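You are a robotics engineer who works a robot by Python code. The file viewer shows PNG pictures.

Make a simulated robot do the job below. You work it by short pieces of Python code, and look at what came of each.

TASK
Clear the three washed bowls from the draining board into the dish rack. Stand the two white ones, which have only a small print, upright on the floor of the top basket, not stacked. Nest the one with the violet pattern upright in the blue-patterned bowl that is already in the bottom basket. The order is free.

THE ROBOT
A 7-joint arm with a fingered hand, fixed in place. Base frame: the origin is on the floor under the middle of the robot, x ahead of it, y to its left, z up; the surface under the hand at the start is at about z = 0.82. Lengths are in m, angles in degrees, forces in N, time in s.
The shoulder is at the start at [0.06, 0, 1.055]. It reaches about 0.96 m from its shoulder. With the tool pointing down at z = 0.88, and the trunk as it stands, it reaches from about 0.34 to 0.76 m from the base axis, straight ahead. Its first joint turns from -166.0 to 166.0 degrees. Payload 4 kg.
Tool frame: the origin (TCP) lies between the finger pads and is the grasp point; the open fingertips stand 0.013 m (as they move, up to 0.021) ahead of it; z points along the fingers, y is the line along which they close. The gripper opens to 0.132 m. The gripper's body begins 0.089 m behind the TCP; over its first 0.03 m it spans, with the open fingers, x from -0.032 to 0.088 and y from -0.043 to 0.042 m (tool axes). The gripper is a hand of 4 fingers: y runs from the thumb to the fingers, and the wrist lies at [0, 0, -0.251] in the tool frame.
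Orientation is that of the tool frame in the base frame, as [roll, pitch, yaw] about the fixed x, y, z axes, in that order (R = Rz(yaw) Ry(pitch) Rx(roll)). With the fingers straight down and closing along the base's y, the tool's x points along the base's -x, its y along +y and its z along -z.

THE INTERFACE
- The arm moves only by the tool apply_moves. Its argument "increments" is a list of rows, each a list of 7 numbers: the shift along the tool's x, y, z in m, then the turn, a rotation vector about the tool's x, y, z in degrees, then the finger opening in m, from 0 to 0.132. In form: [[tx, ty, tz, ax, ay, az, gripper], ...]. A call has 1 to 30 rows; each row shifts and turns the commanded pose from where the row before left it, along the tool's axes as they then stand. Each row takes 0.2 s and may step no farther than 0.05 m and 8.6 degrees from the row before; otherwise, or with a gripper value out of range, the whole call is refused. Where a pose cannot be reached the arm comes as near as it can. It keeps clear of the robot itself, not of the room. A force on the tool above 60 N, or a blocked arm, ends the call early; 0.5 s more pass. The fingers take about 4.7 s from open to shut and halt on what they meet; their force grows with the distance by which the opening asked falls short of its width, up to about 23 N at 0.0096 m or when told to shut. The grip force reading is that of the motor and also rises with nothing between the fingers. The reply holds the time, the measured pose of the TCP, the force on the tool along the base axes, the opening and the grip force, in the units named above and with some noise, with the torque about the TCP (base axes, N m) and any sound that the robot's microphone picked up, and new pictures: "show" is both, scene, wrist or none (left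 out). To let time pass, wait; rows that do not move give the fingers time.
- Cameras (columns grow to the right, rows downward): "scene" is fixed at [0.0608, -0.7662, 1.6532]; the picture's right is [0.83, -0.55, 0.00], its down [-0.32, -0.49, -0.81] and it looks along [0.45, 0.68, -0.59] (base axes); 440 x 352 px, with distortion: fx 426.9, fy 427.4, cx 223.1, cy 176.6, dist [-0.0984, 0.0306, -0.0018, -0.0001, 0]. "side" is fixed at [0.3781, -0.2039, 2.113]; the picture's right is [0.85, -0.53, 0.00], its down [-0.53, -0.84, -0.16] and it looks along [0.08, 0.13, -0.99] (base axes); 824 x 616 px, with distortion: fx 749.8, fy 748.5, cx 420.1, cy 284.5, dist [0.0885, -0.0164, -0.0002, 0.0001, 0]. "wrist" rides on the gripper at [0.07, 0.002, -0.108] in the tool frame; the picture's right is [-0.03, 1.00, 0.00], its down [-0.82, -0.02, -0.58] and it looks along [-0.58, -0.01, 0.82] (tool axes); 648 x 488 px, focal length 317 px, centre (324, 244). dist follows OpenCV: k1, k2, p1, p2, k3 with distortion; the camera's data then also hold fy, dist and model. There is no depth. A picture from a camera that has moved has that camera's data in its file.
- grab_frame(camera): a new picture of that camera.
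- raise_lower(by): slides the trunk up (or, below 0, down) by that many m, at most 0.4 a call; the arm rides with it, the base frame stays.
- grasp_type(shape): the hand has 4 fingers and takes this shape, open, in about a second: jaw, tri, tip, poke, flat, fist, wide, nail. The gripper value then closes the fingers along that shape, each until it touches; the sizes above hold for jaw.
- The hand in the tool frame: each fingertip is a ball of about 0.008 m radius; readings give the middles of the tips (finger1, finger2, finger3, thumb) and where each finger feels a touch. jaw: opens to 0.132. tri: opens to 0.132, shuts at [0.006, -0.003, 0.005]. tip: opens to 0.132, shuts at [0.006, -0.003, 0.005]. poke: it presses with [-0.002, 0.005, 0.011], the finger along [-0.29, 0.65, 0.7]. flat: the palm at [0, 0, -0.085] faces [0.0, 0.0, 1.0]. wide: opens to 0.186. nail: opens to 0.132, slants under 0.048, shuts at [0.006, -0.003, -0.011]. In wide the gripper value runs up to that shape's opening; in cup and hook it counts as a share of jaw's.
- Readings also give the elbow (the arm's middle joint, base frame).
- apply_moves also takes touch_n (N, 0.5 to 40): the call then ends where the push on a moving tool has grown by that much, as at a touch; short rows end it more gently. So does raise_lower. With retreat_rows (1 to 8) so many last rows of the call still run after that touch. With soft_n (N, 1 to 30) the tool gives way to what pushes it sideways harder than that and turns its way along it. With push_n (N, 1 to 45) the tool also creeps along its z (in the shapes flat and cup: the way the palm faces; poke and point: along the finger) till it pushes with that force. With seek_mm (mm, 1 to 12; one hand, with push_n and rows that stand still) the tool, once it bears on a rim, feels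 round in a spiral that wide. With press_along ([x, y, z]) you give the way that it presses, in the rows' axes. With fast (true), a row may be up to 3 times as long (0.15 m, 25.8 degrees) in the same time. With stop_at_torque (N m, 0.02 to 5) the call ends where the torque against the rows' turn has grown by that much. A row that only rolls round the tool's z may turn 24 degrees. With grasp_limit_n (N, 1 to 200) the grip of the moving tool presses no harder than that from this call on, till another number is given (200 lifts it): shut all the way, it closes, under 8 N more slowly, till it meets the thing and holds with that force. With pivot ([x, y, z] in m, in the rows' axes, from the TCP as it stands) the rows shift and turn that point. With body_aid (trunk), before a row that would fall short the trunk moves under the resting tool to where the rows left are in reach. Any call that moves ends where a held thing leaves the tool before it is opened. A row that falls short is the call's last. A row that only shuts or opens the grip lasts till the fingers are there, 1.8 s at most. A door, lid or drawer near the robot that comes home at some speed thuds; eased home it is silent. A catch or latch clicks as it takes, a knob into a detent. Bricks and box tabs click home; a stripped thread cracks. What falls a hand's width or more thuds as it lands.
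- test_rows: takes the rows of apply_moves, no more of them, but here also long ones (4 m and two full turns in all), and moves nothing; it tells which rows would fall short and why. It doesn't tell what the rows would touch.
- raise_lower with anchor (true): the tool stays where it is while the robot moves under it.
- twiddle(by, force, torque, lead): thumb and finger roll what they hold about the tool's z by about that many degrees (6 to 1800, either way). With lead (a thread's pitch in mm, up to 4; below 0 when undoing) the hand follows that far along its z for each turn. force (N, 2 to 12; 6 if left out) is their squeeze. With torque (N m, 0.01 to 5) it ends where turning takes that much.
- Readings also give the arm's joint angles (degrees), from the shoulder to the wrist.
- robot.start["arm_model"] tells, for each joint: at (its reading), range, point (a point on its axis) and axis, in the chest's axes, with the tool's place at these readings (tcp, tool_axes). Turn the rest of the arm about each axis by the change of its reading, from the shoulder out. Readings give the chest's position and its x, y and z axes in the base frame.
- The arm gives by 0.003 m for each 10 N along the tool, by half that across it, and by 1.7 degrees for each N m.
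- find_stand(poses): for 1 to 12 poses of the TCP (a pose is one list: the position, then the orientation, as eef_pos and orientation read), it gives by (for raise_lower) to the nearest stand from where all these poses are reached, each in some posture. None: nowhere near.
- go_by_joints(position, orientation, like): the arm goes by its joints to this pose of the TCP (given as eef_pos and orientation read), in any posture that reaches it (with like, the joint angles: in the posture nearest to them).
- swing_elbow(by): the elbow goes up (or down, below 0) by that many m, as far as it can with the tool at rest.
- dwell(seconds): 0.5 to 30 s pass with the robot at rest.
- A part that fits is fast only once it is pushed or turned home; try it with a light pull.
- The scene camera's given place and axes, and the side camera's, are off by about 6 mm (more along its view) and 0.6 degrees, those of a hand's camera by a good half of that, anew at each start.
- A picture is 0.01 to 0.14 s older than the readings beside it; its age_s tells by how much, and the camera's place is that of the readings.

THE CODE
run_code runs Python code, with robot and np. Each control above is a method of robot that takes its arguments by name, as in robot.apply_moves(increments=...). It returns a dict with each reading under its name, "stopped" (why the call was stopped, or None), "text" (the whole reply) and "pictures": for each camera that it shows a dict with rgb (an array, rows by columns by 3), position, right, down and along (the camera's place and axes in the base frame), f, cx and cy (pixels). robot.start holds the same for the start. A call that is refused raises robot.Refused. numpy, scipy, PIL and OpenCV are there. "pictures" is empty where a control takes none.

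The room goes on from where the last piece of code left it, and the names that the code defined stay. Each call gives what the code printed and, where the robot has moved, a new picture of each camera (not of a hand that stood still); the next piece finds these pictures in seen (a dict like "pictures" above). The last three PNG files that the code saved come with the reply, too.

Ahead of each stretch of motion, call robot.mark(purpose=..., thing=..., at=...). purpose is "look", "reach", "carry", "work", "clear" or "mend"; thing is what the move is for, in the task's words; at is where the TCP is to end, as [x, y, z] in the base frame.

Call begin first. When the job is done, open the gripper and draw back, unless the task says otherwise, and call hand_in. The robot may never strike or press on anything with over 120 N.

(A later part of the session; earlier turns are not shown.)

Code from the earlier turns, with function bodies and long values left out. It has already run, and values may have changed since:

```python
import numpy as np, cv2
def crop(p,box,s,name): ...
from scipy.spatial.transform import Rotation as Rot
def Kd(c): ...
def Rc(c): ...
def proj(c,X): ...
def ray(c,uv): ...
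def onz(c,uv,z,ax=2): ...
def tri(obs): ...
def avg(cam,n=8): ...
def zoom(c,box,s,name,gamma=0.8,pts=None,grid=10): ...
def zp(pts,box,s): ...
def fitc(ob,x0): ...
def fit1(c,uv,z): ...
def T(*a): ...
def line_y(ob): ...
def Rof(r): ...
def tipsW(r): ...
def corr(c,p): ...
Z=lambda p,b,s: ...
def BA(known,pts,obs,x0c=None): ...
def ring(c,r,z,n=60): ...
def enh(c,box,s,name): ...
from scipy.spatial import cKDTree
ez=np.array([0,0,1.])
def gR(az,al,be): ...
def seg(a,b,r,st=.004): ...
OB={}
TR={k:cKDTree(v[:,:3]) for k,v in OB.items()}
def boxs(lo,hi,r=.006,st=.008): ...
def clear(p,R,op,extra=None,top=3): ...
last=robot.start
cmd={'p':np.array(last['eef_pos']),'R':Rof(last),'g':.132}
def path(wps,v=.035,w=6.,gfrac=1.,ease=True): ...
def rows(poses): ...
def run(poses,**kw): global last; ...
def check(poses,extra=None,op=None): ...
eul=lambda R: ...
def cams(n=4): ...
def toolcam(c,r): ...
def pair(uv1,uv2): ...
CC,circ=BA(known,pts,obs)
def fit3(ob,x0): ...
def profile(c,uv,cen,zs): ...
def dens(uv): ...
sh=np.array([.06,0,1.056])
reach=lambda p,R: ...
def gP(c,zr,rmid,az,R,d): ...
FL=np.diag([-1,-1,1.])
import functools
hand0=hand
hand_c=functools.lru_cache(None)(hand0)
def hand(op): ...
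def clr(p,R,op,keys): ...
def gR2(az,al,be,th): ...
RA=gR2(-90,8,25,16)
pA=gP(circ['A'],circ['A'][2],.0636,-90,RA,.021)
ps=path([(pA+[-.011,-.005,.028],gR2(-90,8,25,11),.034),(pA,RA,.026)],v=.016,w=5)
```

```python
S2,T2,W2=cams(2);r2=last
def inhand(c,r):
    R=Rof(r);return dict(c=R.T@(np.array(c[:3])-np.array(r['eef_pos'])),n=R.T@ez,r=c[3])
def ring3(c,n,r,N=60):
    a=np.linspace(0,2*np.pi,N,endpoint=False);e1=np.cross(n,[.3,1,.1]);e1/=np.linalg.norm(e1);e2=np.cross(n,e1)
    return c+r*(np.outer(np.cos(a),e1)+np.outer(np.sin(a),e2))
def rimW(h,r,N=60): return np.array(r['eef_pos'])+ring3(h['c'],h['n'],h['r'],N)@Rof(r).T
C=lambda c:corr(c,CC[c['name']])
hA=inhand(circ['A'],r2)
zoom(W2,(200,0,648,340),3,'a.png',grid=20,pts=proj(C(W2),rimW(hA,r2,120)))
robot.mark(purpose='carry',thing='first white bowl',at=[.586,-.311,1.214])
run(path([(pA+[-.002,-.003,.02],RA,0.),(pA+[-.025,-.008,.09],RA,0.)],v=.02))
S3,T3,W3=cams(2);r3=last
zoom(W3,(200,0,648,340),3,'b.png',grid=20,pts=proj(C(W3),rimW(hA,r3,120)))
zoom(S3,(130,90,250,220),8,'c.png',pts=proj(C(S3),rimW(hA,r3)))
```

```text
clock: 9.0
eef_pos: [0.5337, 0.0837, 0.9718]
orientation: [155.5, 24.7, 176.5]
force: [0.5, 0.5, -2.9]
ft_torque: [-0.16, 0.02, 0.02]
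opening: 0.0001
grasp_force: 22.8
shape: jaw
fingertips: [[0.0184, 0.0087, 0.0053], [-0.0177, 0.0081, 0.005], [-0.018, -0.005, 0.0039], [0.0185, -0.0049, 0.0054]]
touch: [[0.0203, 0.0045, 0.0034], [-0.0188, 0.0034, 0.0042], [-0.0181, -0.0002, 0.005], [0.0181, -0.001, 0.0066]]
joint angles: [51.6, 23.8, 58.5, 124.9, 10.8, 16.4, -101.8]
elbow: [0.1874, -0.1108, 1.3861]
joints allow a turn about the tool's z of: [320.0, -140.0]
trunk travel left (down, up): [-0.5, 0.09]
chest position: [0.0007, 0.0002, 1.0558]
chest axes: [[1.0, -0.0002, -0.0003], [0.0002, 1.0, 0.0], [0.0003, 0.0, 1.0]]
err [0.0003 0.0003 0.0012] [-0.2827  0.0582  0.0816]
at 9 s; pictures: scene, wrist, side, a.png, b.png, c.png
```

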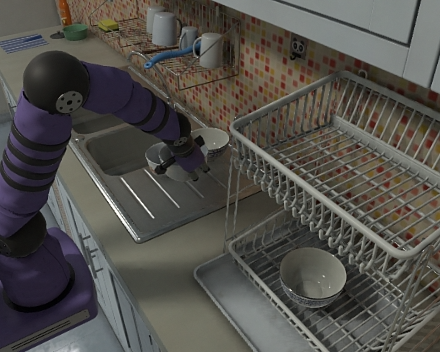

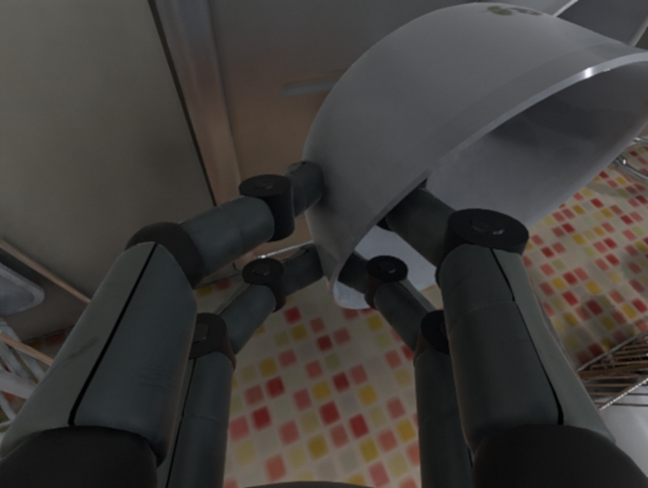

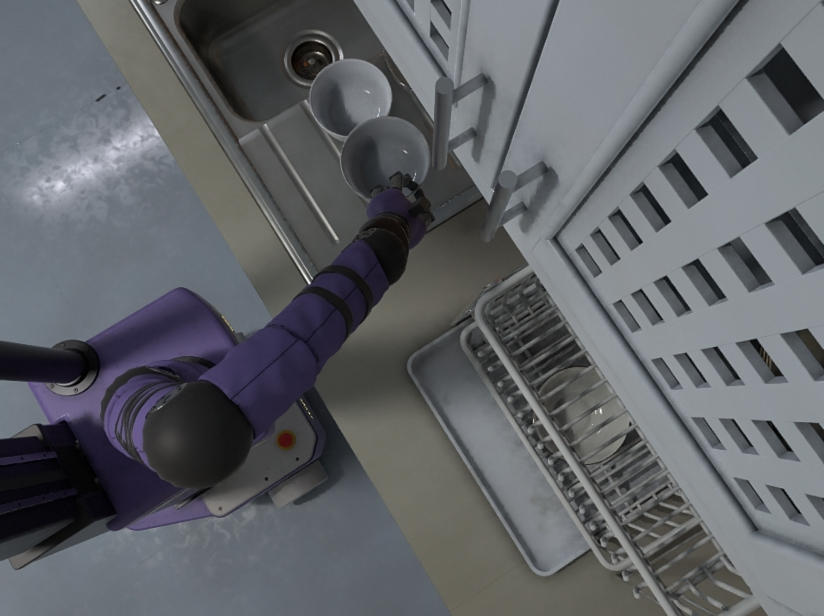

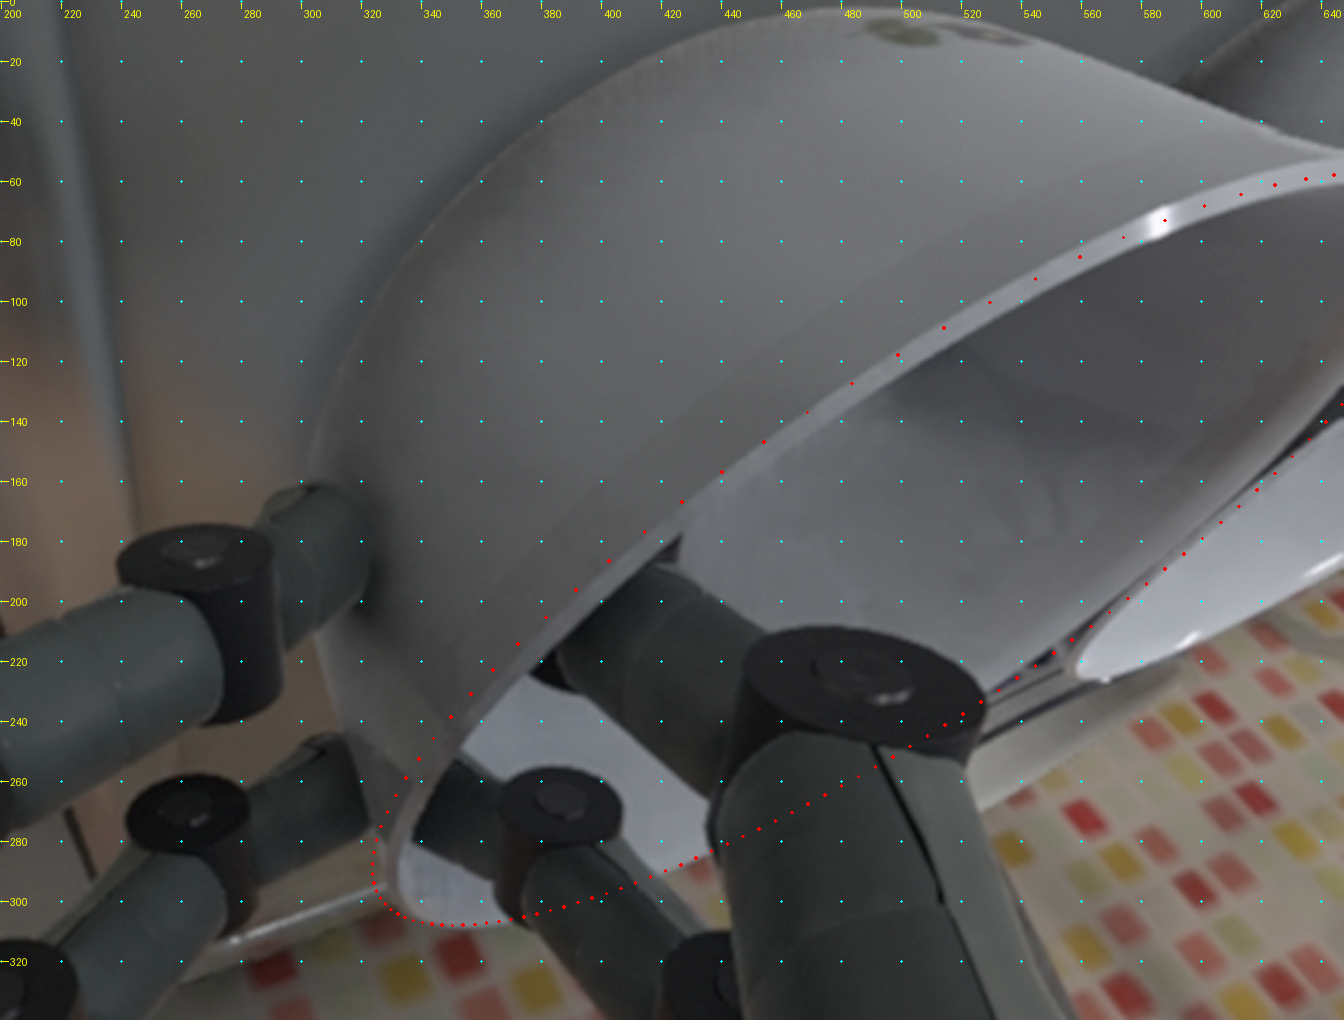

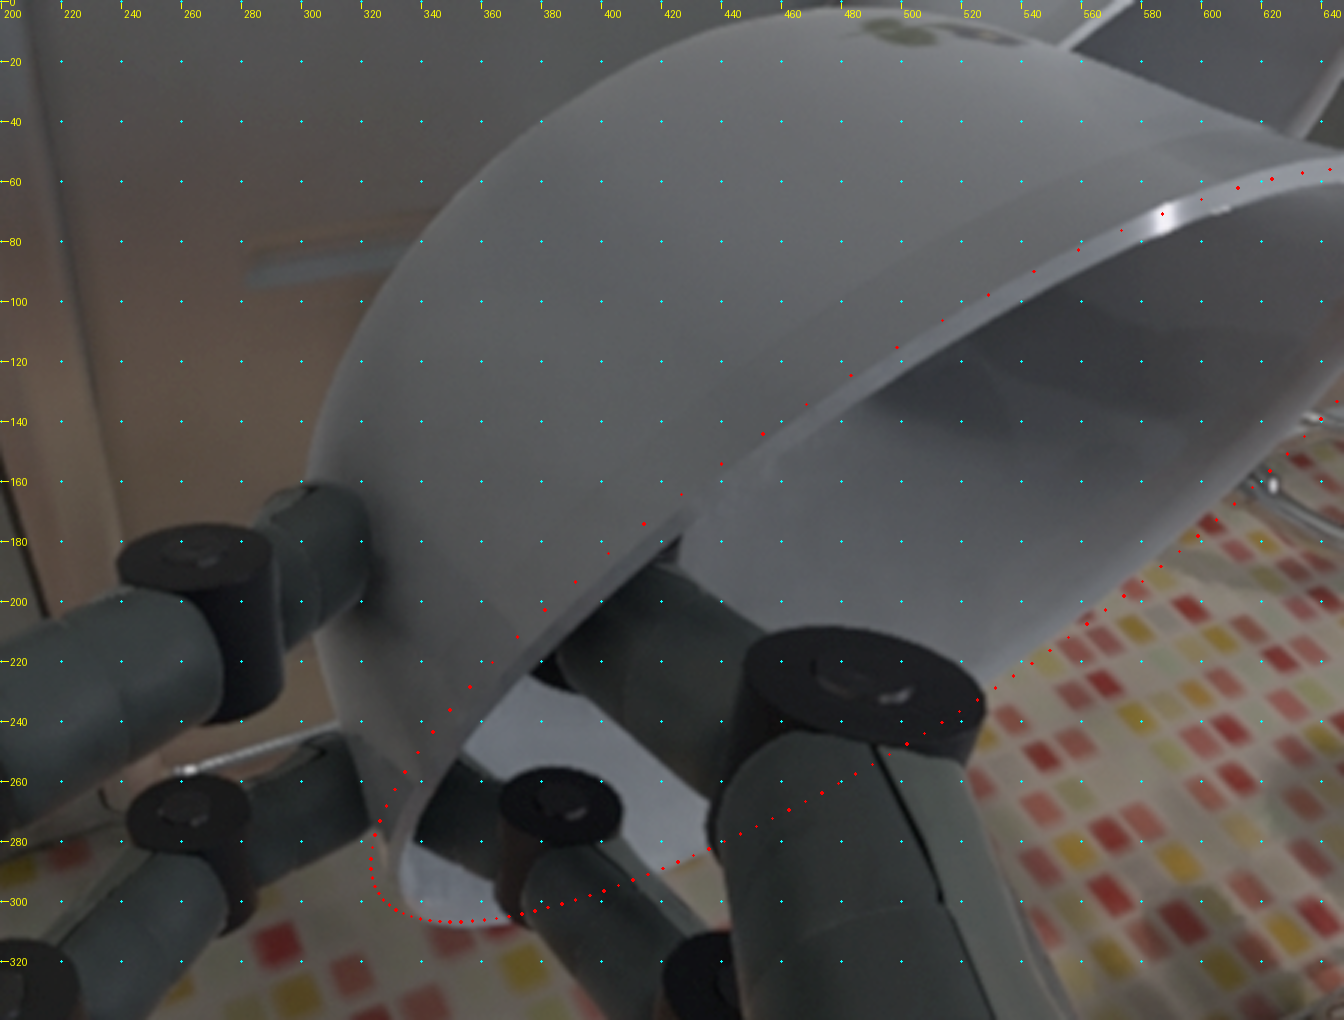

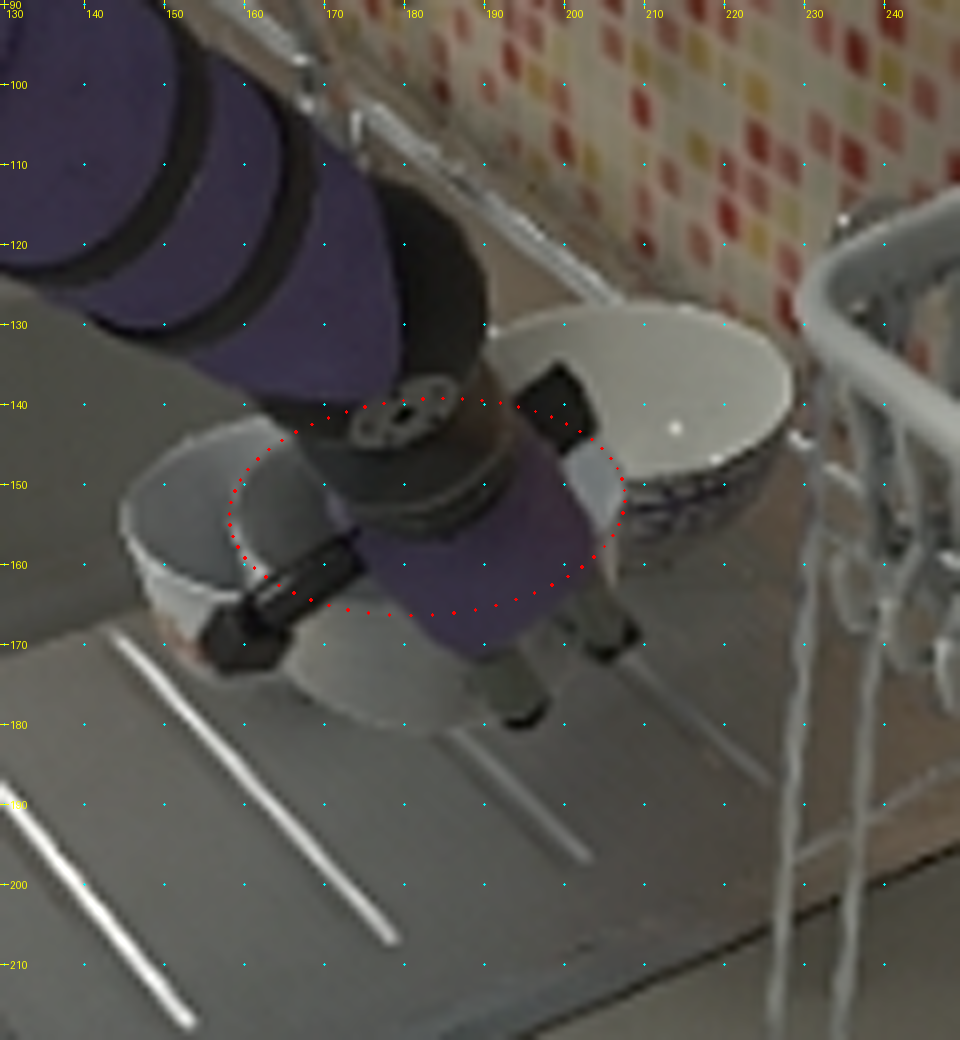

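```python
profW=[(0,.0705),(.008,.0695),(.016,.068),(.024,.067),(.032,.066),(.04,.065),(.048,.063),(.056,.06),(.064,.055),(.072,.045),(.076,.037),(.081,.036),(.081,.02)]
def bowlpts(h,prof): 
    P=np.concatenate([ring3(h['c']-d*h['n'],h['n'],r,48) for d,r in prof]);return np.c_[P,np.zeros(len(P))]
def bp(h,R0,c,yaw,tilt=0,g=0.,tx=0):
    R=Rot.from_euler('zyx',[yaw,-tilt,tx],degrees=True).as_matrix()@R0; return (np.array(c)-R@h['c'],R,g)
def check(poses,extra=None,op=None):
    for i,(p,R,g) in enumerate(poses): print(i,p,reach(p,R),clear(p,R,g if op is None else op,extra,3))
    print(robot.test_rows(increments=rows(poses))['text'])
hA['c']=hA['c']+Rof(r2).T@np.array([.0005,.0015,0])
BP=bowlpts(hA,profW)
w=[bp(hA,RA,(.47,.10,1.17),-8),bp(hA,RA,(.45,-.02,1.31),-17,3),bp(hA,RA,(.48,-.16,1.35),-24,5),bp(hA,RA,(.545,-.24,1.338),-27,7),bp(hA,RA,(.595,-.25,1.295),-27,4),bp(hA,RA,(.618,-.25,1.25),-27)]
ps=path(w,v=.035);check(ps,BP)
```

```text
0 [0.5278 0.0828 0.9823] 0.389 [(0.089, 'wrist', 'toprail'), (0.093, 'wrist', 'posts'), (0.105, 'palm', 'posts')]
1 [0.5167 0.0804 1.0058] 0.386 [(0.092, 'wrist', 'toprail'), (0.102, 'wrist', 'posts'), (0.105, 'palm', 'posts')]
2 [0.5029 0.075  1.0363] 0.386 [(0.101, 'wrist', 'toprail'), (0.106, 'palm', 'posts'), (0.113, 'wrist', 'posts')]
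3 [0.4899 0.0672 1.0667] 0.389 [(0.107, 'palm', 'posts'), (0.113, 'fing', 'posts'), (0.113, 'wrist', 'toprail')]
4 [0.478  0.0575 1.0969] 0.396 [(0.105, 'palm', 'toprail'), (0.107, 'palm', 'posts'), (0.109, 'fing', 'posts')]
5 [0.4675 0.0461 1.1271] 0.407 [(0.099, 'palm', 'toprail'), (0.104, 'fing', 'posts'), (0.107, 'fing', 'toprail')]
6 [0.4586 0.0335 1.1573] 0.422 [(0.097, 'palm', 'toprail'), (0.098, 'fing', 'toprail'), (0.099, 'fing', 'posts')]
7 [0.451  0.0184 1.1867] 0.438 [(0.086, 'fing', 'toprail'), (0.094, 'fing', 'posts'), (0.099, 'palm', 'toprail')]
8 [0.4442 0.0003 1.2145] 0.455 [(0.078, 'fing', 'toprail'), (0.089, 'fing', 'posts'), (0.108, 'palm', 'toprail')]
9 [ 0.4382 -0.0203  1.2408] 0.473 [(0.077, 'fing', 'toprail'), (0.084, 'fing', 'posts'), (0.103, 'bowl', 'posts')]
10 [ 0.4335 -0.0435  1.265 ] 0.491 [(0.073, 'fing', 'toprail'), (0.081, 'fing', 'posts'), (0.086, 'bowl', 'posts')]
11 [ 0.4306 -0.0701  1.2859] 0.509 [(0.067, 'bowl', 'posts'), (0.07, 'bowl', 'toprail'), (0.076, 'fing', 'toprail')]
12 [ 0.4309 -0.1002  1.3014] 0.527 [(0.049, 'bowl', 'posts'), (0.052, 'bowl', 'toprail'), (0.081, 'fing', 'toprail')]
13 [ 0.4342 -0.1316  1.3136] 0.545 [(0.037, 'bowl', 'posts'), (0.039, 'bowl', 'toprail'), (0.088, 'bowl', 'hooks')]
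14 [ 0.4396 -0.1636  1.3234] 0.564 [(0.028, 'bowl', 'posts'), (0.035, 'bowl', 'toprail'), (0.08, 'bowl', 'hooks')]
15 [ 0.4468 -0.1961  1.33  ] 0.582 [(0.031, 'bowl', 'posts'), (0.04, 'bowl', 'toprail'), (0.083, 'bowl', 'hooks')]
16 [ 0.4566 -0.2285  1.3317] 0.597 [(0.037, 'bowl', 'posts'), (0.041, 'bowl', 'toprail'), (0.077, 'fing', 'cab')]
17 [ 0.473  -0.258   1.3293] 0.612 [(0.04, 'bowl', 'toprail'), (0.05, 'bowl', 'posts'), (0.066, 'fing', 'cab')]
18 [ 0.4946 -0.2836  1.3247] 0.627 [(0.035, 'bowl', 'toprail'), (0.054, 'fing', 'cab'), (0.062, 'palm', 'cab')]
19 [ 0.5223 -0.3002  1.3158] 0.64 [(0.039, 'bowl', 'toprail'), (0.04, 'palm', 'cab'), (0.042, 'fing', 'cab')]
20 [ 0.5486 -0.3065  1.2955] 0.648 [(0.024, 'palm', 'cab'), (0.039, 'bowl', 'toprail'), (0.042, 'wrist', 'cab')]
21 [ 0.5702 -0.3082  1.2696] 0.651 [(0.02, 'palm', 'cab'), (0.034, 'wrist', 'cab'), (0.042, 'bowl', 'toprail')]
22 [ 0.5823 -0.3082  1.2465] 0.651 [(0.031, 'wrist', 'cab'), (0.036, 'fing', 'toprail'), (0.038, 'bowl', 'toprail')]
23 [ 0.5868 -0.3082  1.2342] 0.651 [(0.03, 'wrist', 'cab'), (0.033, 'fing', 'toprail'), (0.036, 'bowl', 'toprail')]
every row is in reach
fingertips at the last pose, as now bent (base frame): [[0.58, -0.291, 1.226], [0.607, -0.308, 1.241], [0.603, -0.32, 1.236], [0.574, -0.303, 1.22]]
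at 9 s; pictures: scene, wrist, side
```

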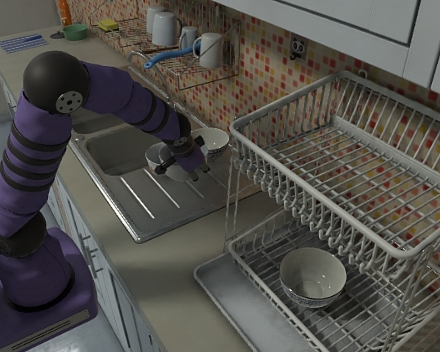

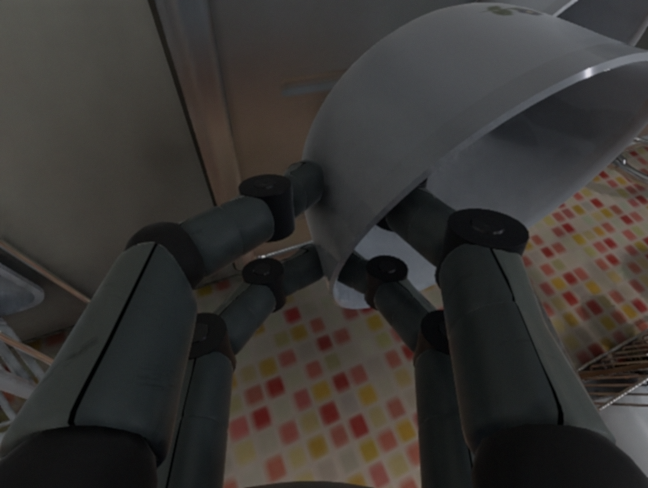

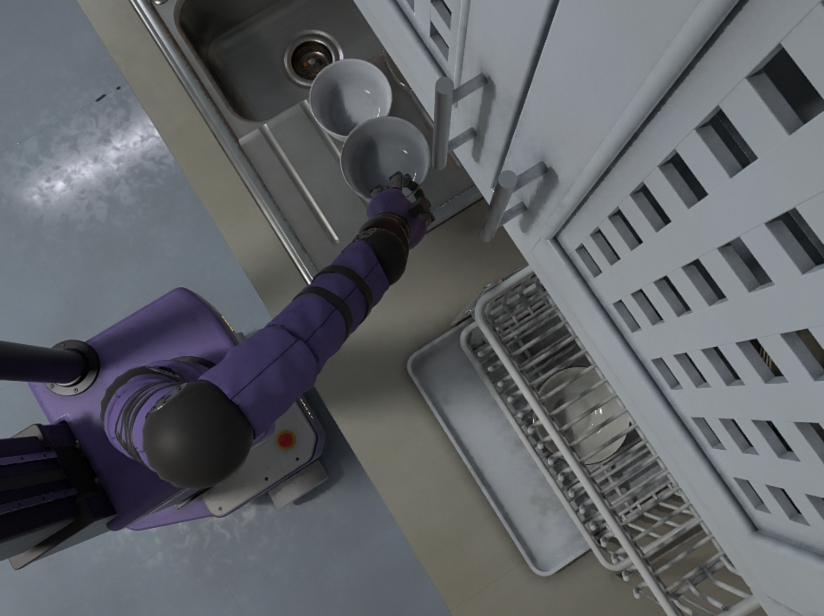

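```python
w=[bp(hA,RA,(.47,.10,1.17),-8),bp(hA,RA,(.445,-.02,1.315),-17,3),bp(hA,RA,(.475,-.16,1.35),-24,5),bp(hA,RA,(.54,-.24,1.336),-27,7)]
run(path(w,v=.035))
S4,T4,W4=cams(4);r4=last
zoom(W4,(0,0,648,488),2,'a.png',grid=20,gamma=.6,pts=proj(C(W4),np.r_[rimW(hA,r4,120),seg((.592,-.17,1.147),(.592,-.53,1.147),0,.01)[:,:3],seg((.51,-.251,1.151),(.76,-.251,1.151),0,.01)[:,:3],seg((.51,-.429,1.151),(.76,-.429,1.151),0,.01)[:,:3],seg((.4915,-.25,1.216),(.4915,-.53,1.216),0,.01)[:,:3]]))
zoom(S4,(180,0,440,230),5,'b.png',pts=proj(C(S4),rimW(hA,r4)))
```

```text
clock: 13.8
eef_pos: [0.5123, -0.2982, 1.3184]
orientation: [151.1, 30.4, 147.6]
force: [0.0, 0.6, -2.0]
ft_torque: [-0.17, 0.08, 0.01]
opening: 0.0001
grasp_force: 23.5
shape: jaw
fingertips: [[0.0184, 0.0087, 0.0053], [-0.0177, 0.0069, 0.0045], [-0.018, -0.005, 0.0039], [0.0177, -0.0049, 0.0051]]
touch: [[0.0202, 0.005, 0.003], [-0.019, 0.003, 0.0043], [-0.0179, -0.0008, 0.0049], [0.0182, -0.0012, 0.0056]]
joint angles: [75.7, 18.2, 39.6, 62.5, 21.5, 78.9, -105.2]
elbow: [0.1163, -0.1334, 1.3975]
joints allow a turn about the tool's z of: [280.0, -70.0]
trunk travel left (down, up): [-0.5, 0.09]
chest position: [0.0005, 0.0003, 1.0558]
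chest axes: [[1.0, -0.0002, -0.0001], [0.0002, 1.0, -0.0001], [0.0001, 0.0001, 1.0]]
err [ 0.0013 -0.      0.0018] [0.1135 0.2835 0.2139]
at 14 s; pictures: scene, wrist, side, a.png, b.png
```

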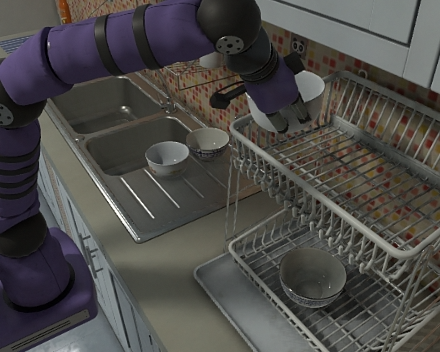

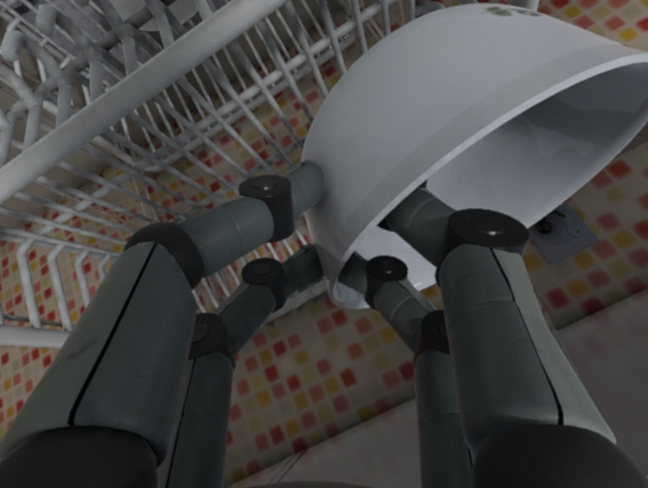

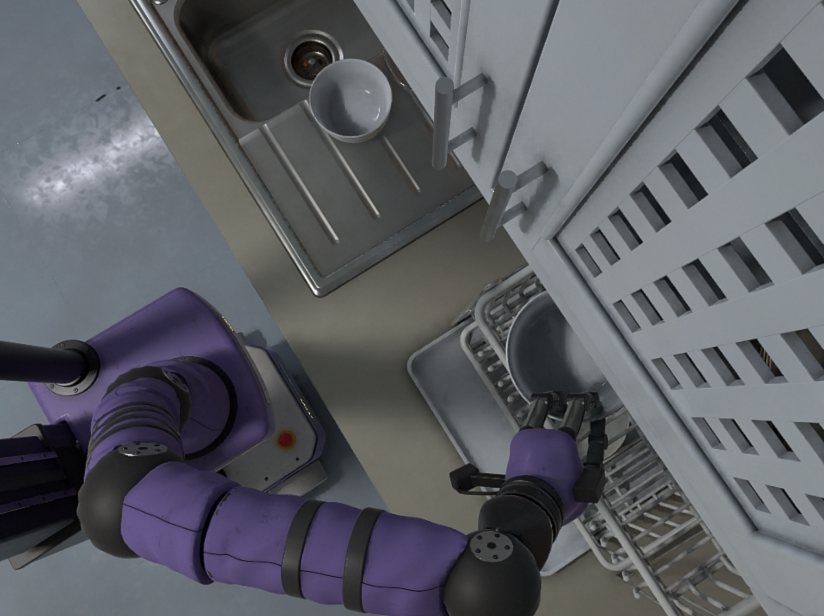

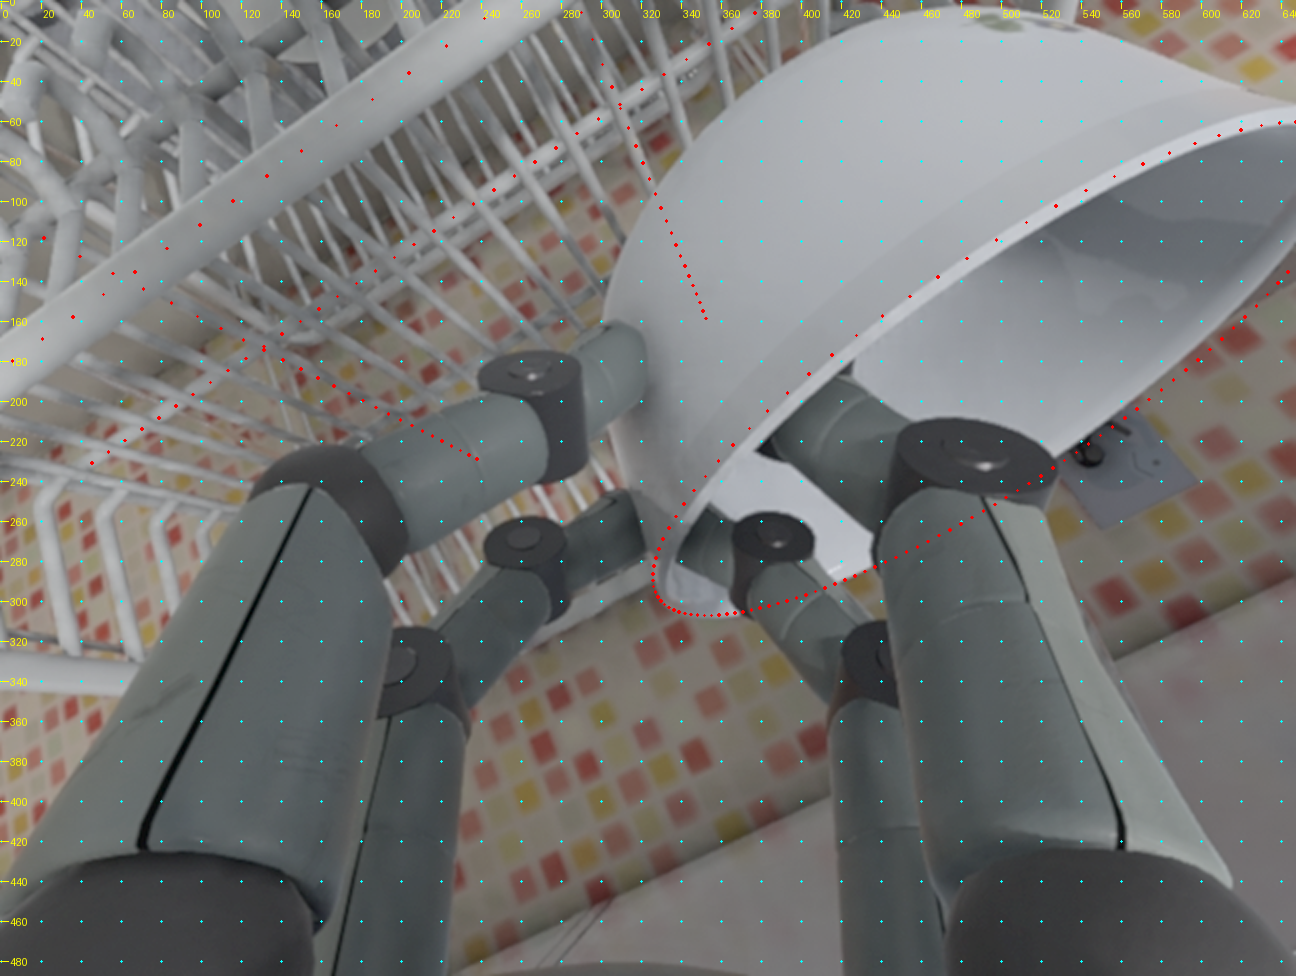

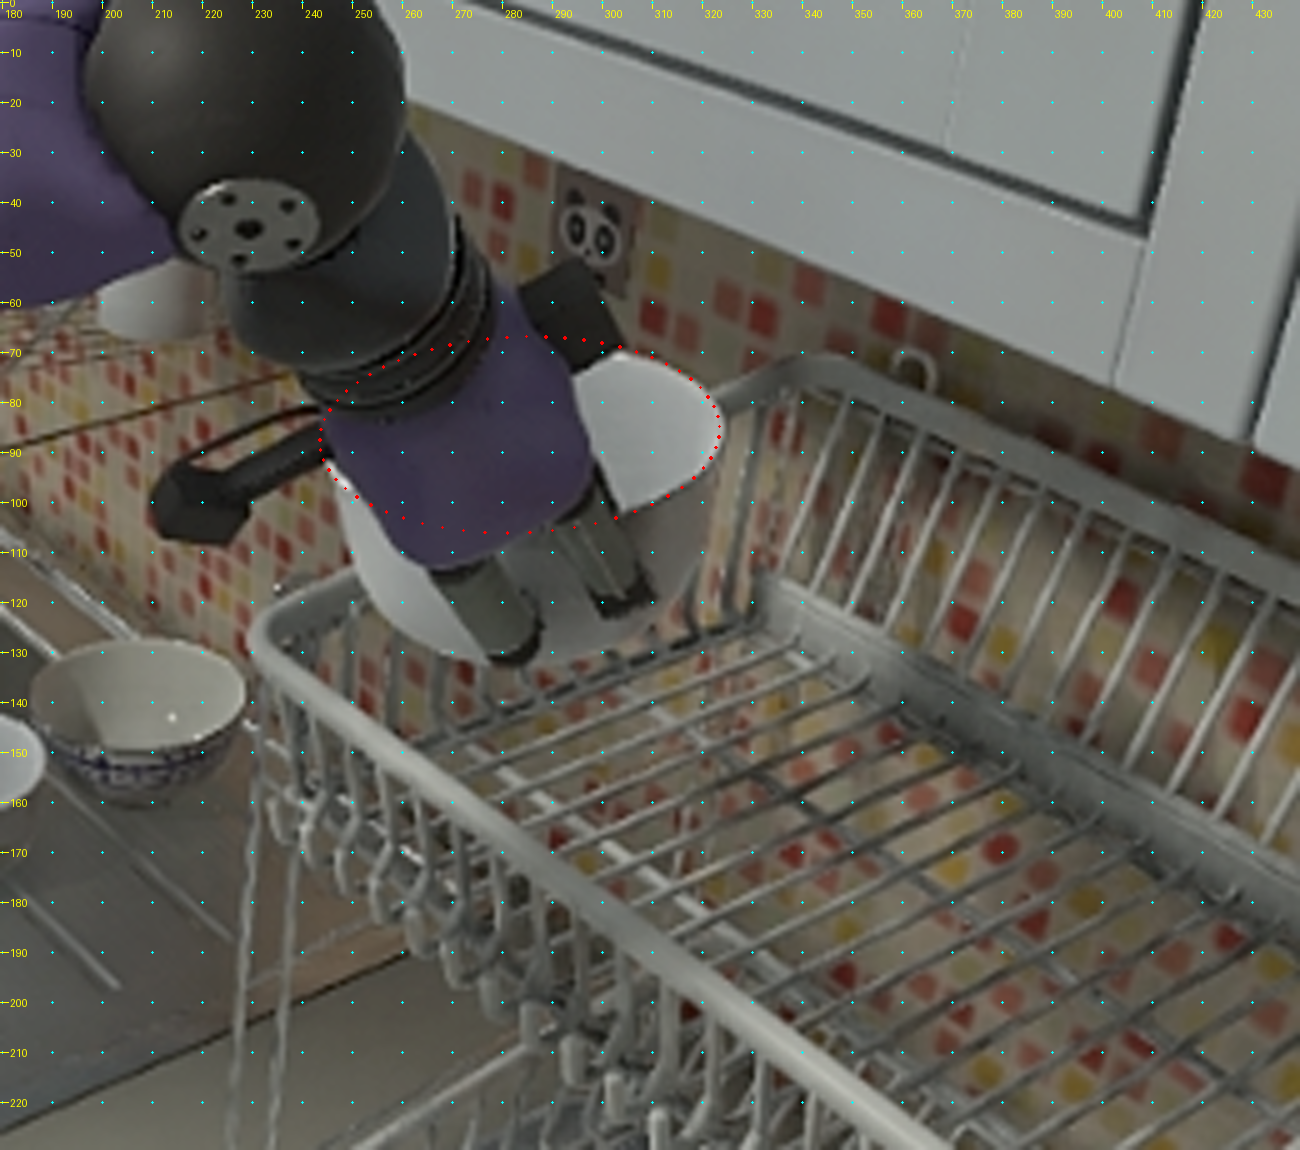

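```python
print(onz(C(W4),[(230,486),(415,398),(647,288)],.847,0))
w=[bp(hA,RA,(.587,-.25,1.29),-27,5),bp(hA,RA,(.616,-.251,1.247),-27)]
ps=path(w,v=.018);check(ps,BP)
run(ps)
run(path([bp(hA,RA,(.616,-.251,1.222),-27)],v=.0025,ease=False),touch_n=2.5)
print('rim centre',np.array(last['eef_pos'])+Rof(last)@hA['c'])
```

```text
[[ 0.847  -0.6188  1.4393]
 [ 0.847  -0.3335  1.4401]
 [ 0.847  -0.0405  1.4413]]
0 [ 0.5156 -0.2995  1.3129] 0.635 [(0.033, 'bowl', 'toprail'), (0.047, 'palm', 'cab'), (0.048, 'fing', 'cab')]
1 [ 0.5246 -0.302   1.3053] 0.636 [(0.032, 'bowl', 'toprail'), (0.043, 'palm', 'cab'), (0.047, 'fing', 'cab')]
2 [ 0.5359 -0.3048  1.2949] 0.637 [(0.029, 'bowl', 'toprail'), (0.037, 'palm', 'cab'), (0.048, 'fing', 'toprail')]
3 [ 0.5467 -0.307   1.2837] 0.638 [(0.03, 'bowl', 'toprail'), (0.034, 'palm', 'cab'), (0.042, 'fing', 'toprail')]
4 [ 0.557  -0.3081  1.272 ] 0.639 [(0.031, 'palm', 'cab'), (0.033, 'bowl', 'toprail'), (0.038, 'fing', 'toprail')]
5 [ 0.5666 -0.3086  1.2596] 0.641 [(0.032, 'palm', 'cab'), (0.035, 'fing', 'toprail'), (0.037, 'bowl', 'toprail')]
6 [ 0.5755 -0.309   1.2467] 0.644 [(0.031, 'fing', 'toprail'), (0.039, 'bowl', 'toprail'), (0.039, 'palm', 'cab')]
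7 [ 0.5818 -0.3091  1.2365] 0.647 [(0.029, 'fing', 'toprail'), (0.036, 'wrist', 'cab'), (0.038, 'bowl', 'toprail')]
8 [ 0.5848 -0.3092  1.2312] 0.649 [(0.029, 'fing', 'toprail'), (0.034, 'wrist', 'cab'), (0.037, 'bowl', 'toprail')]
every row is in reach
fingertips at the last pose, as now bent (base frame): [[0.577, -0.292, 1.223], [0.605, -0.31, 1.237], [0.601, -0.321, 1.233], [0.573, -0.304, 1.217]]
clock: 15.9
eef_pos: [0.5858, -0.309, 1.2307]
orientation: [155.3, 24.9, 149.3]
force: [-0.3, -0.2, -3.4]
ft_torque: [-0.15, 0.08, -0.03]
opening: 0.0001
grasp_force: 22.4
shape: jaw
fingertips: [[0.0184, 0.0087, 0.0053], [-0.0177, 0.0069, 0.0045], [-0.018, -0.005, 0.0039], [0.0177, -0.0049, 0.0051]]
touch: [[0.0202, 0.0049, 0.0033], [-0.0189, 0.0032, 0.0035], [-0.0179, -0.0012, 0.0045], [0.0185, -0.0006, 0.0058]]
joint angles: [61.2, 29.4, 35.4, 57.9, 9.5, 74.2, -98.4]
elbow: [0.1789, -0.1724, 1.3596]
joints allow a turn about the tool's z of: [280.0, -100.0]
trunk travel left (down, up): [-0.5, 0.09]
chest position: [0.0008, 0.0002, 1.0558]
chest axes: [[1.0, -0.0002, -0.0004], [0.0002, 1.0, 0.0], [0.0004, 0.0, 1.0]]
err [ 0.001   0.0002 -0.0005] [-0.171  -0.0842 -0.035 ]
clock: 18.7
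eef_pos: [0.5854, -0.3095, 1.2093]
orientation: [154.9, 24.3, 149.3]
force: [-0.9, -0.1, -1.3]
ft_torque: [-0.11, 0.11, -0.01]
opening: 0.0001
grasp_force: 23.0
shape: jaw
fingertips: [[0.0184, 0.0087, 0.0053], [-0.0177, 0.0065, 0.0046], [-0.0174, -0.0054, 0.0037], [0.0177, -0.0049, 0.0051]]
touch: [[0.0202, 0.0055, 0.003], [-0.019, 0.0028, 0.0042], [-0.0185, -0.0011, 0.0042], [0.018, -0.0007, 0.0057]]
joint angles: [62.3, 29.2, 35.5, 62.3, 10.4, 71.0, -99.9]
elbow: [0.1763, -0.1735, 1.3633]
joints allow a turn about the tool's z of: [290.0, -100.0]
trunk travel left (down, up): [-0.5, 0.09]
chest position: [0.0007, 0.0001, 1.0557]
chest axes: [[1.0, -0.0002, -0.0003], [0.0002, 1.0, 0.0001], [0.0003, -0.0001, 1.0]]
stopped in row 11: the force on the tool changed by as much as was asked; the commanded pose now lies on the row's line, as far along as the tool got
err [ 0.0006 -0.0003  0.0031] [0.448  0.246  0.1316]
rim centre [ 0.6165 -0.2514  1.2254]
at 19 s; pictures: scene, wrist, side
```

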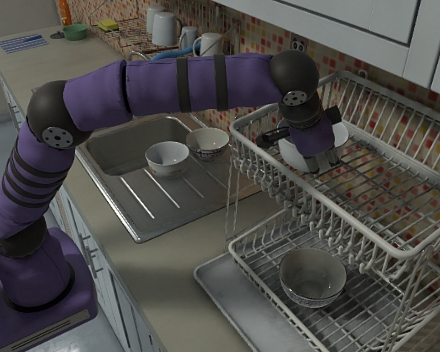

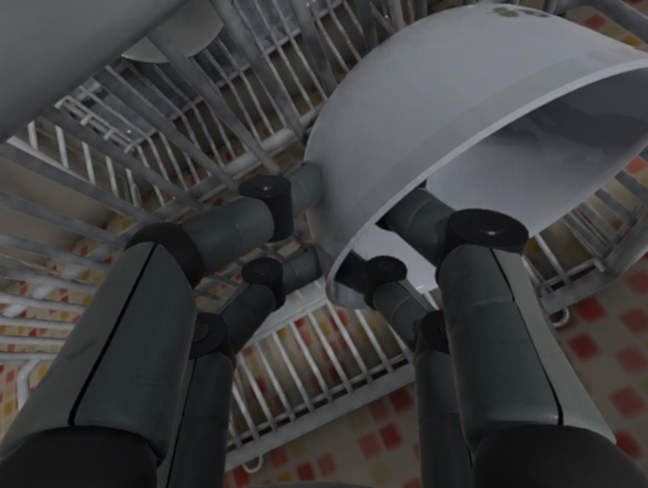

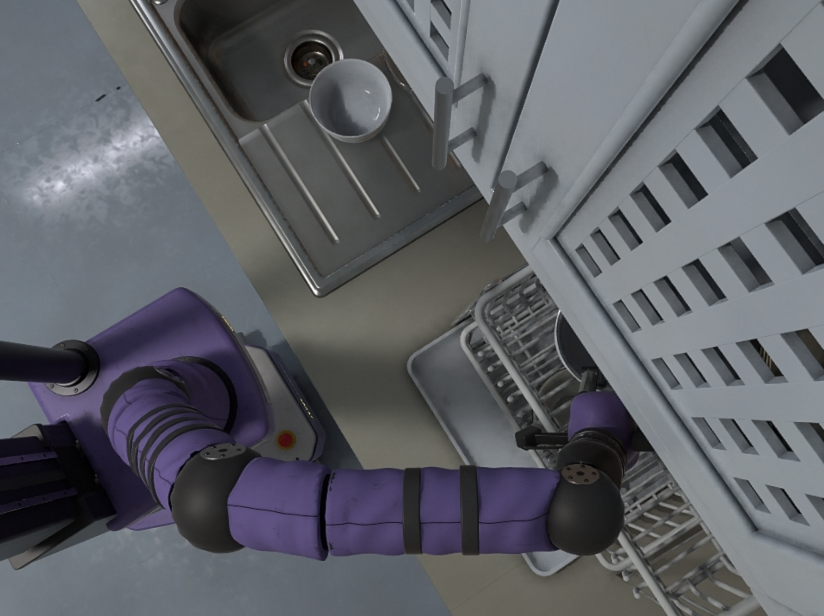

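```python
def setob(k,c,prof):
    OB[k]=bowlpts(dict(c=np.array(c[:3]),n=ez),[(d,np.interp(d,*np.array(prof[:-1]).T)) for d in np.arange(0,.075,.004)]);TR[k]=cKDTree(OB[k][:,:3])
def bowlpts(h,prof): 
    P=np.concatenate([ring3(h['c']-d*h['n'],h['n'],r,96) for d,r in prof]);return np.c_[P,np.zeros(len(P))]
p0,R0=cmd['p'].copy(),cmd['R'].copy()
robot.mark(purpose='clear',thing='first white bowl',at=[.47,-.28,1.305])
run([(p0,R0,.028)])
S5,T5,W5=cams(3);r5=last
cA=np.array([.6165,-.2514,1.2262])
zoom(W5,(200,0,648,340),3,'a.png',grid=20,pts=proj(C(W5),ring3(cA,ez,.0705,120)))
setob('A',cA,profW);setob('B',circ['B'],profW)
RB=gR2(-117,9,25,15);pB=gP(circ['B'],circ['B'][2],.0635,-117,RB,.021)
up=-gR(-117,8,25)[:,2]
w1=[(p0+up*.04,R0,.028),(p0+up*.062+[-.03,0,.012],RB,.028),(np.array([.47,-.28,1.305]),RB,.028)]
w2=[(np.array([.41,-.15,1.29]),RB,.034),(np.array([.42,.06,1.17]),RB,.034),(pB+up*.12+[0,-.04,0],RB,.034),(pB+up*.06,RB,.034)]
check(path(w1+w2,v=.04))
```

```text
clock: 20.2
eef_pos: [0.5856, -0.3095, 1.2089]
orientation: [154.9, 24.3, 149.3]
force: [0.7, -0.7, -0.3]
mean force: [-0.07, -0.18, 0.05]
ft_torque: [0.01, 0.04, 0.02]
opening: 0.0283
grasp_force: 0.1
shape: jaw
fingertips: [[0.0185, 0.0218, 0.0047], [-0.018, 0.0223, 0.0052], [-0.0189, -0.0211, 0.0049], [0.0193, -0.0221, 0.0047]]
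joint angles: [62.2, 29.2, 35.5, 62.2, 10.3, 71.0, -99.8]
elbow: [0.1763, -0.1735, 1.3633]
joints allow a turn about the tool's z of: [290.0, -100.0]
trunk travel left (down, up): [-0.5, 0.09]
chest position: [0.0006, 0.0002, 1.0558]
chest axes: [[1.0, -0.0002, -0.0002], [0.0002, 1.0, 0.0], [0.0002, 0.0, 1.0]]
err [ 0.0002  0.     -0.0004] [0. 0. 0.]
0 [ 0.5805 -0.3081  1.2234] 0.643 [(0.009, 'fing', 'A'), (0.018, 'fing', 'toprail'), (0.04, 'fing', 'hooks')]
1 [ 0.5651 -0.3061  1.2488] 0.648 [(0.013, 'fing', 'A'), (0.024, 'fing', 'toprail'), (0.036, 'palm', 'cab')]
2 [ 0.5348 -0.305   1.273 ] 0.644 [(0.026, 'fing', 'toprail'), (0.036, 'palm', 'cab'), (0.039, 'fing', 'A')]
3 [ 0.5022 -0.298   1.2926] 0.637 [(0.04, 'fing', 'toprail'), (0.054, 'palm', 'cab'), (0.062, 'fing', 'cab')]
4 [ 0.4703 -0.2802  1.305 ] 0.622 [(0.062, 'fing', 'toprail'), (0.076, 'fing', 'cab'), (0.079, 'palm', 'cab')]
5 [ 0.4453 -0.2506  1.3033] 0.595 [(0.072, 'fing', 'toprail'), (0.095, 'fing', 'cab'), (0.103, 'palm', 'cab')]
6 [ 0.4269 -0.2166  1.2998] 0.568 [(0.078, 'fing', 'toprail'), (0.111, 'fing', 'cab'), (0.113, 'fing', 'hooks')]
7 [ 0.4142 -0.1802  1.2949] 0.543 [(0.082, 'fing', 'toprail'), (0.105, 'fing', 'posts'), (0.114, 'fing', 'hooks')]
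8 [ 0.41   -0.1422  1.2884] 0.522 [(0.081, 'fing', 'toprail'), (0.095, 'fing', 'posts'), (0.111, 'fing', 'hooks')]
9 [ 0.4105 -0.1052  1.2766] 0.5 [(0.071, 'fing', 'toprail'), (0.091, 'fing', 'posts'), (0.108, 'fing', 'hooks')]
10 [ 0.4116 -0.0699  1.2602] 0.477 [(0.069, 'fing', 'toprail'), (0.09, 'fing', 'posts'), (0.11, 'fing', 'hooks')]
11 [ 0.4131 -0.0363  1.2407] 0.454 [(0.081, 'fing', 'toprail'), (0.099, 'fing', 'posts'), (0.12, 'fing', 'hooks')]
12 [ 0.415  -0.004   1.2191] 0.432 [(0.098, 'fing', 'toprail'), (0.114, 'fing', 'posts'), (0.132, 'fing', 'hooks')]
13 [0.4172 0.0273 1.196 ] 0.412 [(0.122, 'fing', 'toprail'), (0.131, 'fing', 'posts'), (0.15, 'palm', 'toprail')]
14 [0.4198 0.0577 1.1719] 0.393 [(0.145, 'fing', 'toprail'), (0.151, 'fing', 'posts'), (0.163, 'palm', 'toprail')]
15 [0.4237 0.0866 1.1461] 0.377 [(0.171, 'fing', 'toprail'), (0.172, 'fing', 'posts'), (0.181, 'palm', 'toprail')]
16 [0.4298 0.113  1.1183] 0.364 [(0.189, 'fing', 'posts'), (0.199, 'fing', 'toprail'), (0.201, 'palm', 'toprail')]
17 [0.4376 0.1376 1.0891] 0.354 [(0.2, 'fing', 'shelf'), (0.206, 'fing', 'posts'), (0.211, 'fing', 'B')]
18 [0.4465 0.1608 1.0592] 0.348 [(0.173, 'fing', 'B'), (0.177, 'fing', 'shelf'), (0.222, 'fing', 'posts')]
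19 [0.4565 0.183  1.0289] 0.347 [(0.136, 'fing', 'B'), (0.158, 'fing', 'shelf'), (0.205, 'palm', 'shelf')]
20 [0.4672 0.2048 0.9984] 0.35 [(0.1, 'fing', 'B'), (0.145, 'fing', 'shelf'), (0.184, 'palm', 'shelf')]
21 [0.4795 0.226  0.9682] 0.359 [(0.064, 'fing', 'B'), (0.135, 'fing', 'shelf'), (0.161, 'palm', 'B')]
22 [0.4912 0.2409 0.945 ] 0.369 [(0.038, 'fing', 'B'), (0.131, 'fing', 'shelf'), (0.132, 'palm', 'B')]
23 [0.4974 0.2481 0.9334] 0.375 [(0.026, 'fing', 'B'), (0.118, 'palm', 'B'), (0.12, 'cam', 'B')]
every row is in reach
fingertips at the last pose, as now bent (base frame): [[0.495, 0.275, 0.926], [0.523, 0.259, 0.942], [0.51, 0.221, 0.925], [0.481, 0.238, 0.909]]
at 20 s; pictures: scene, wrist, side, a.png
```

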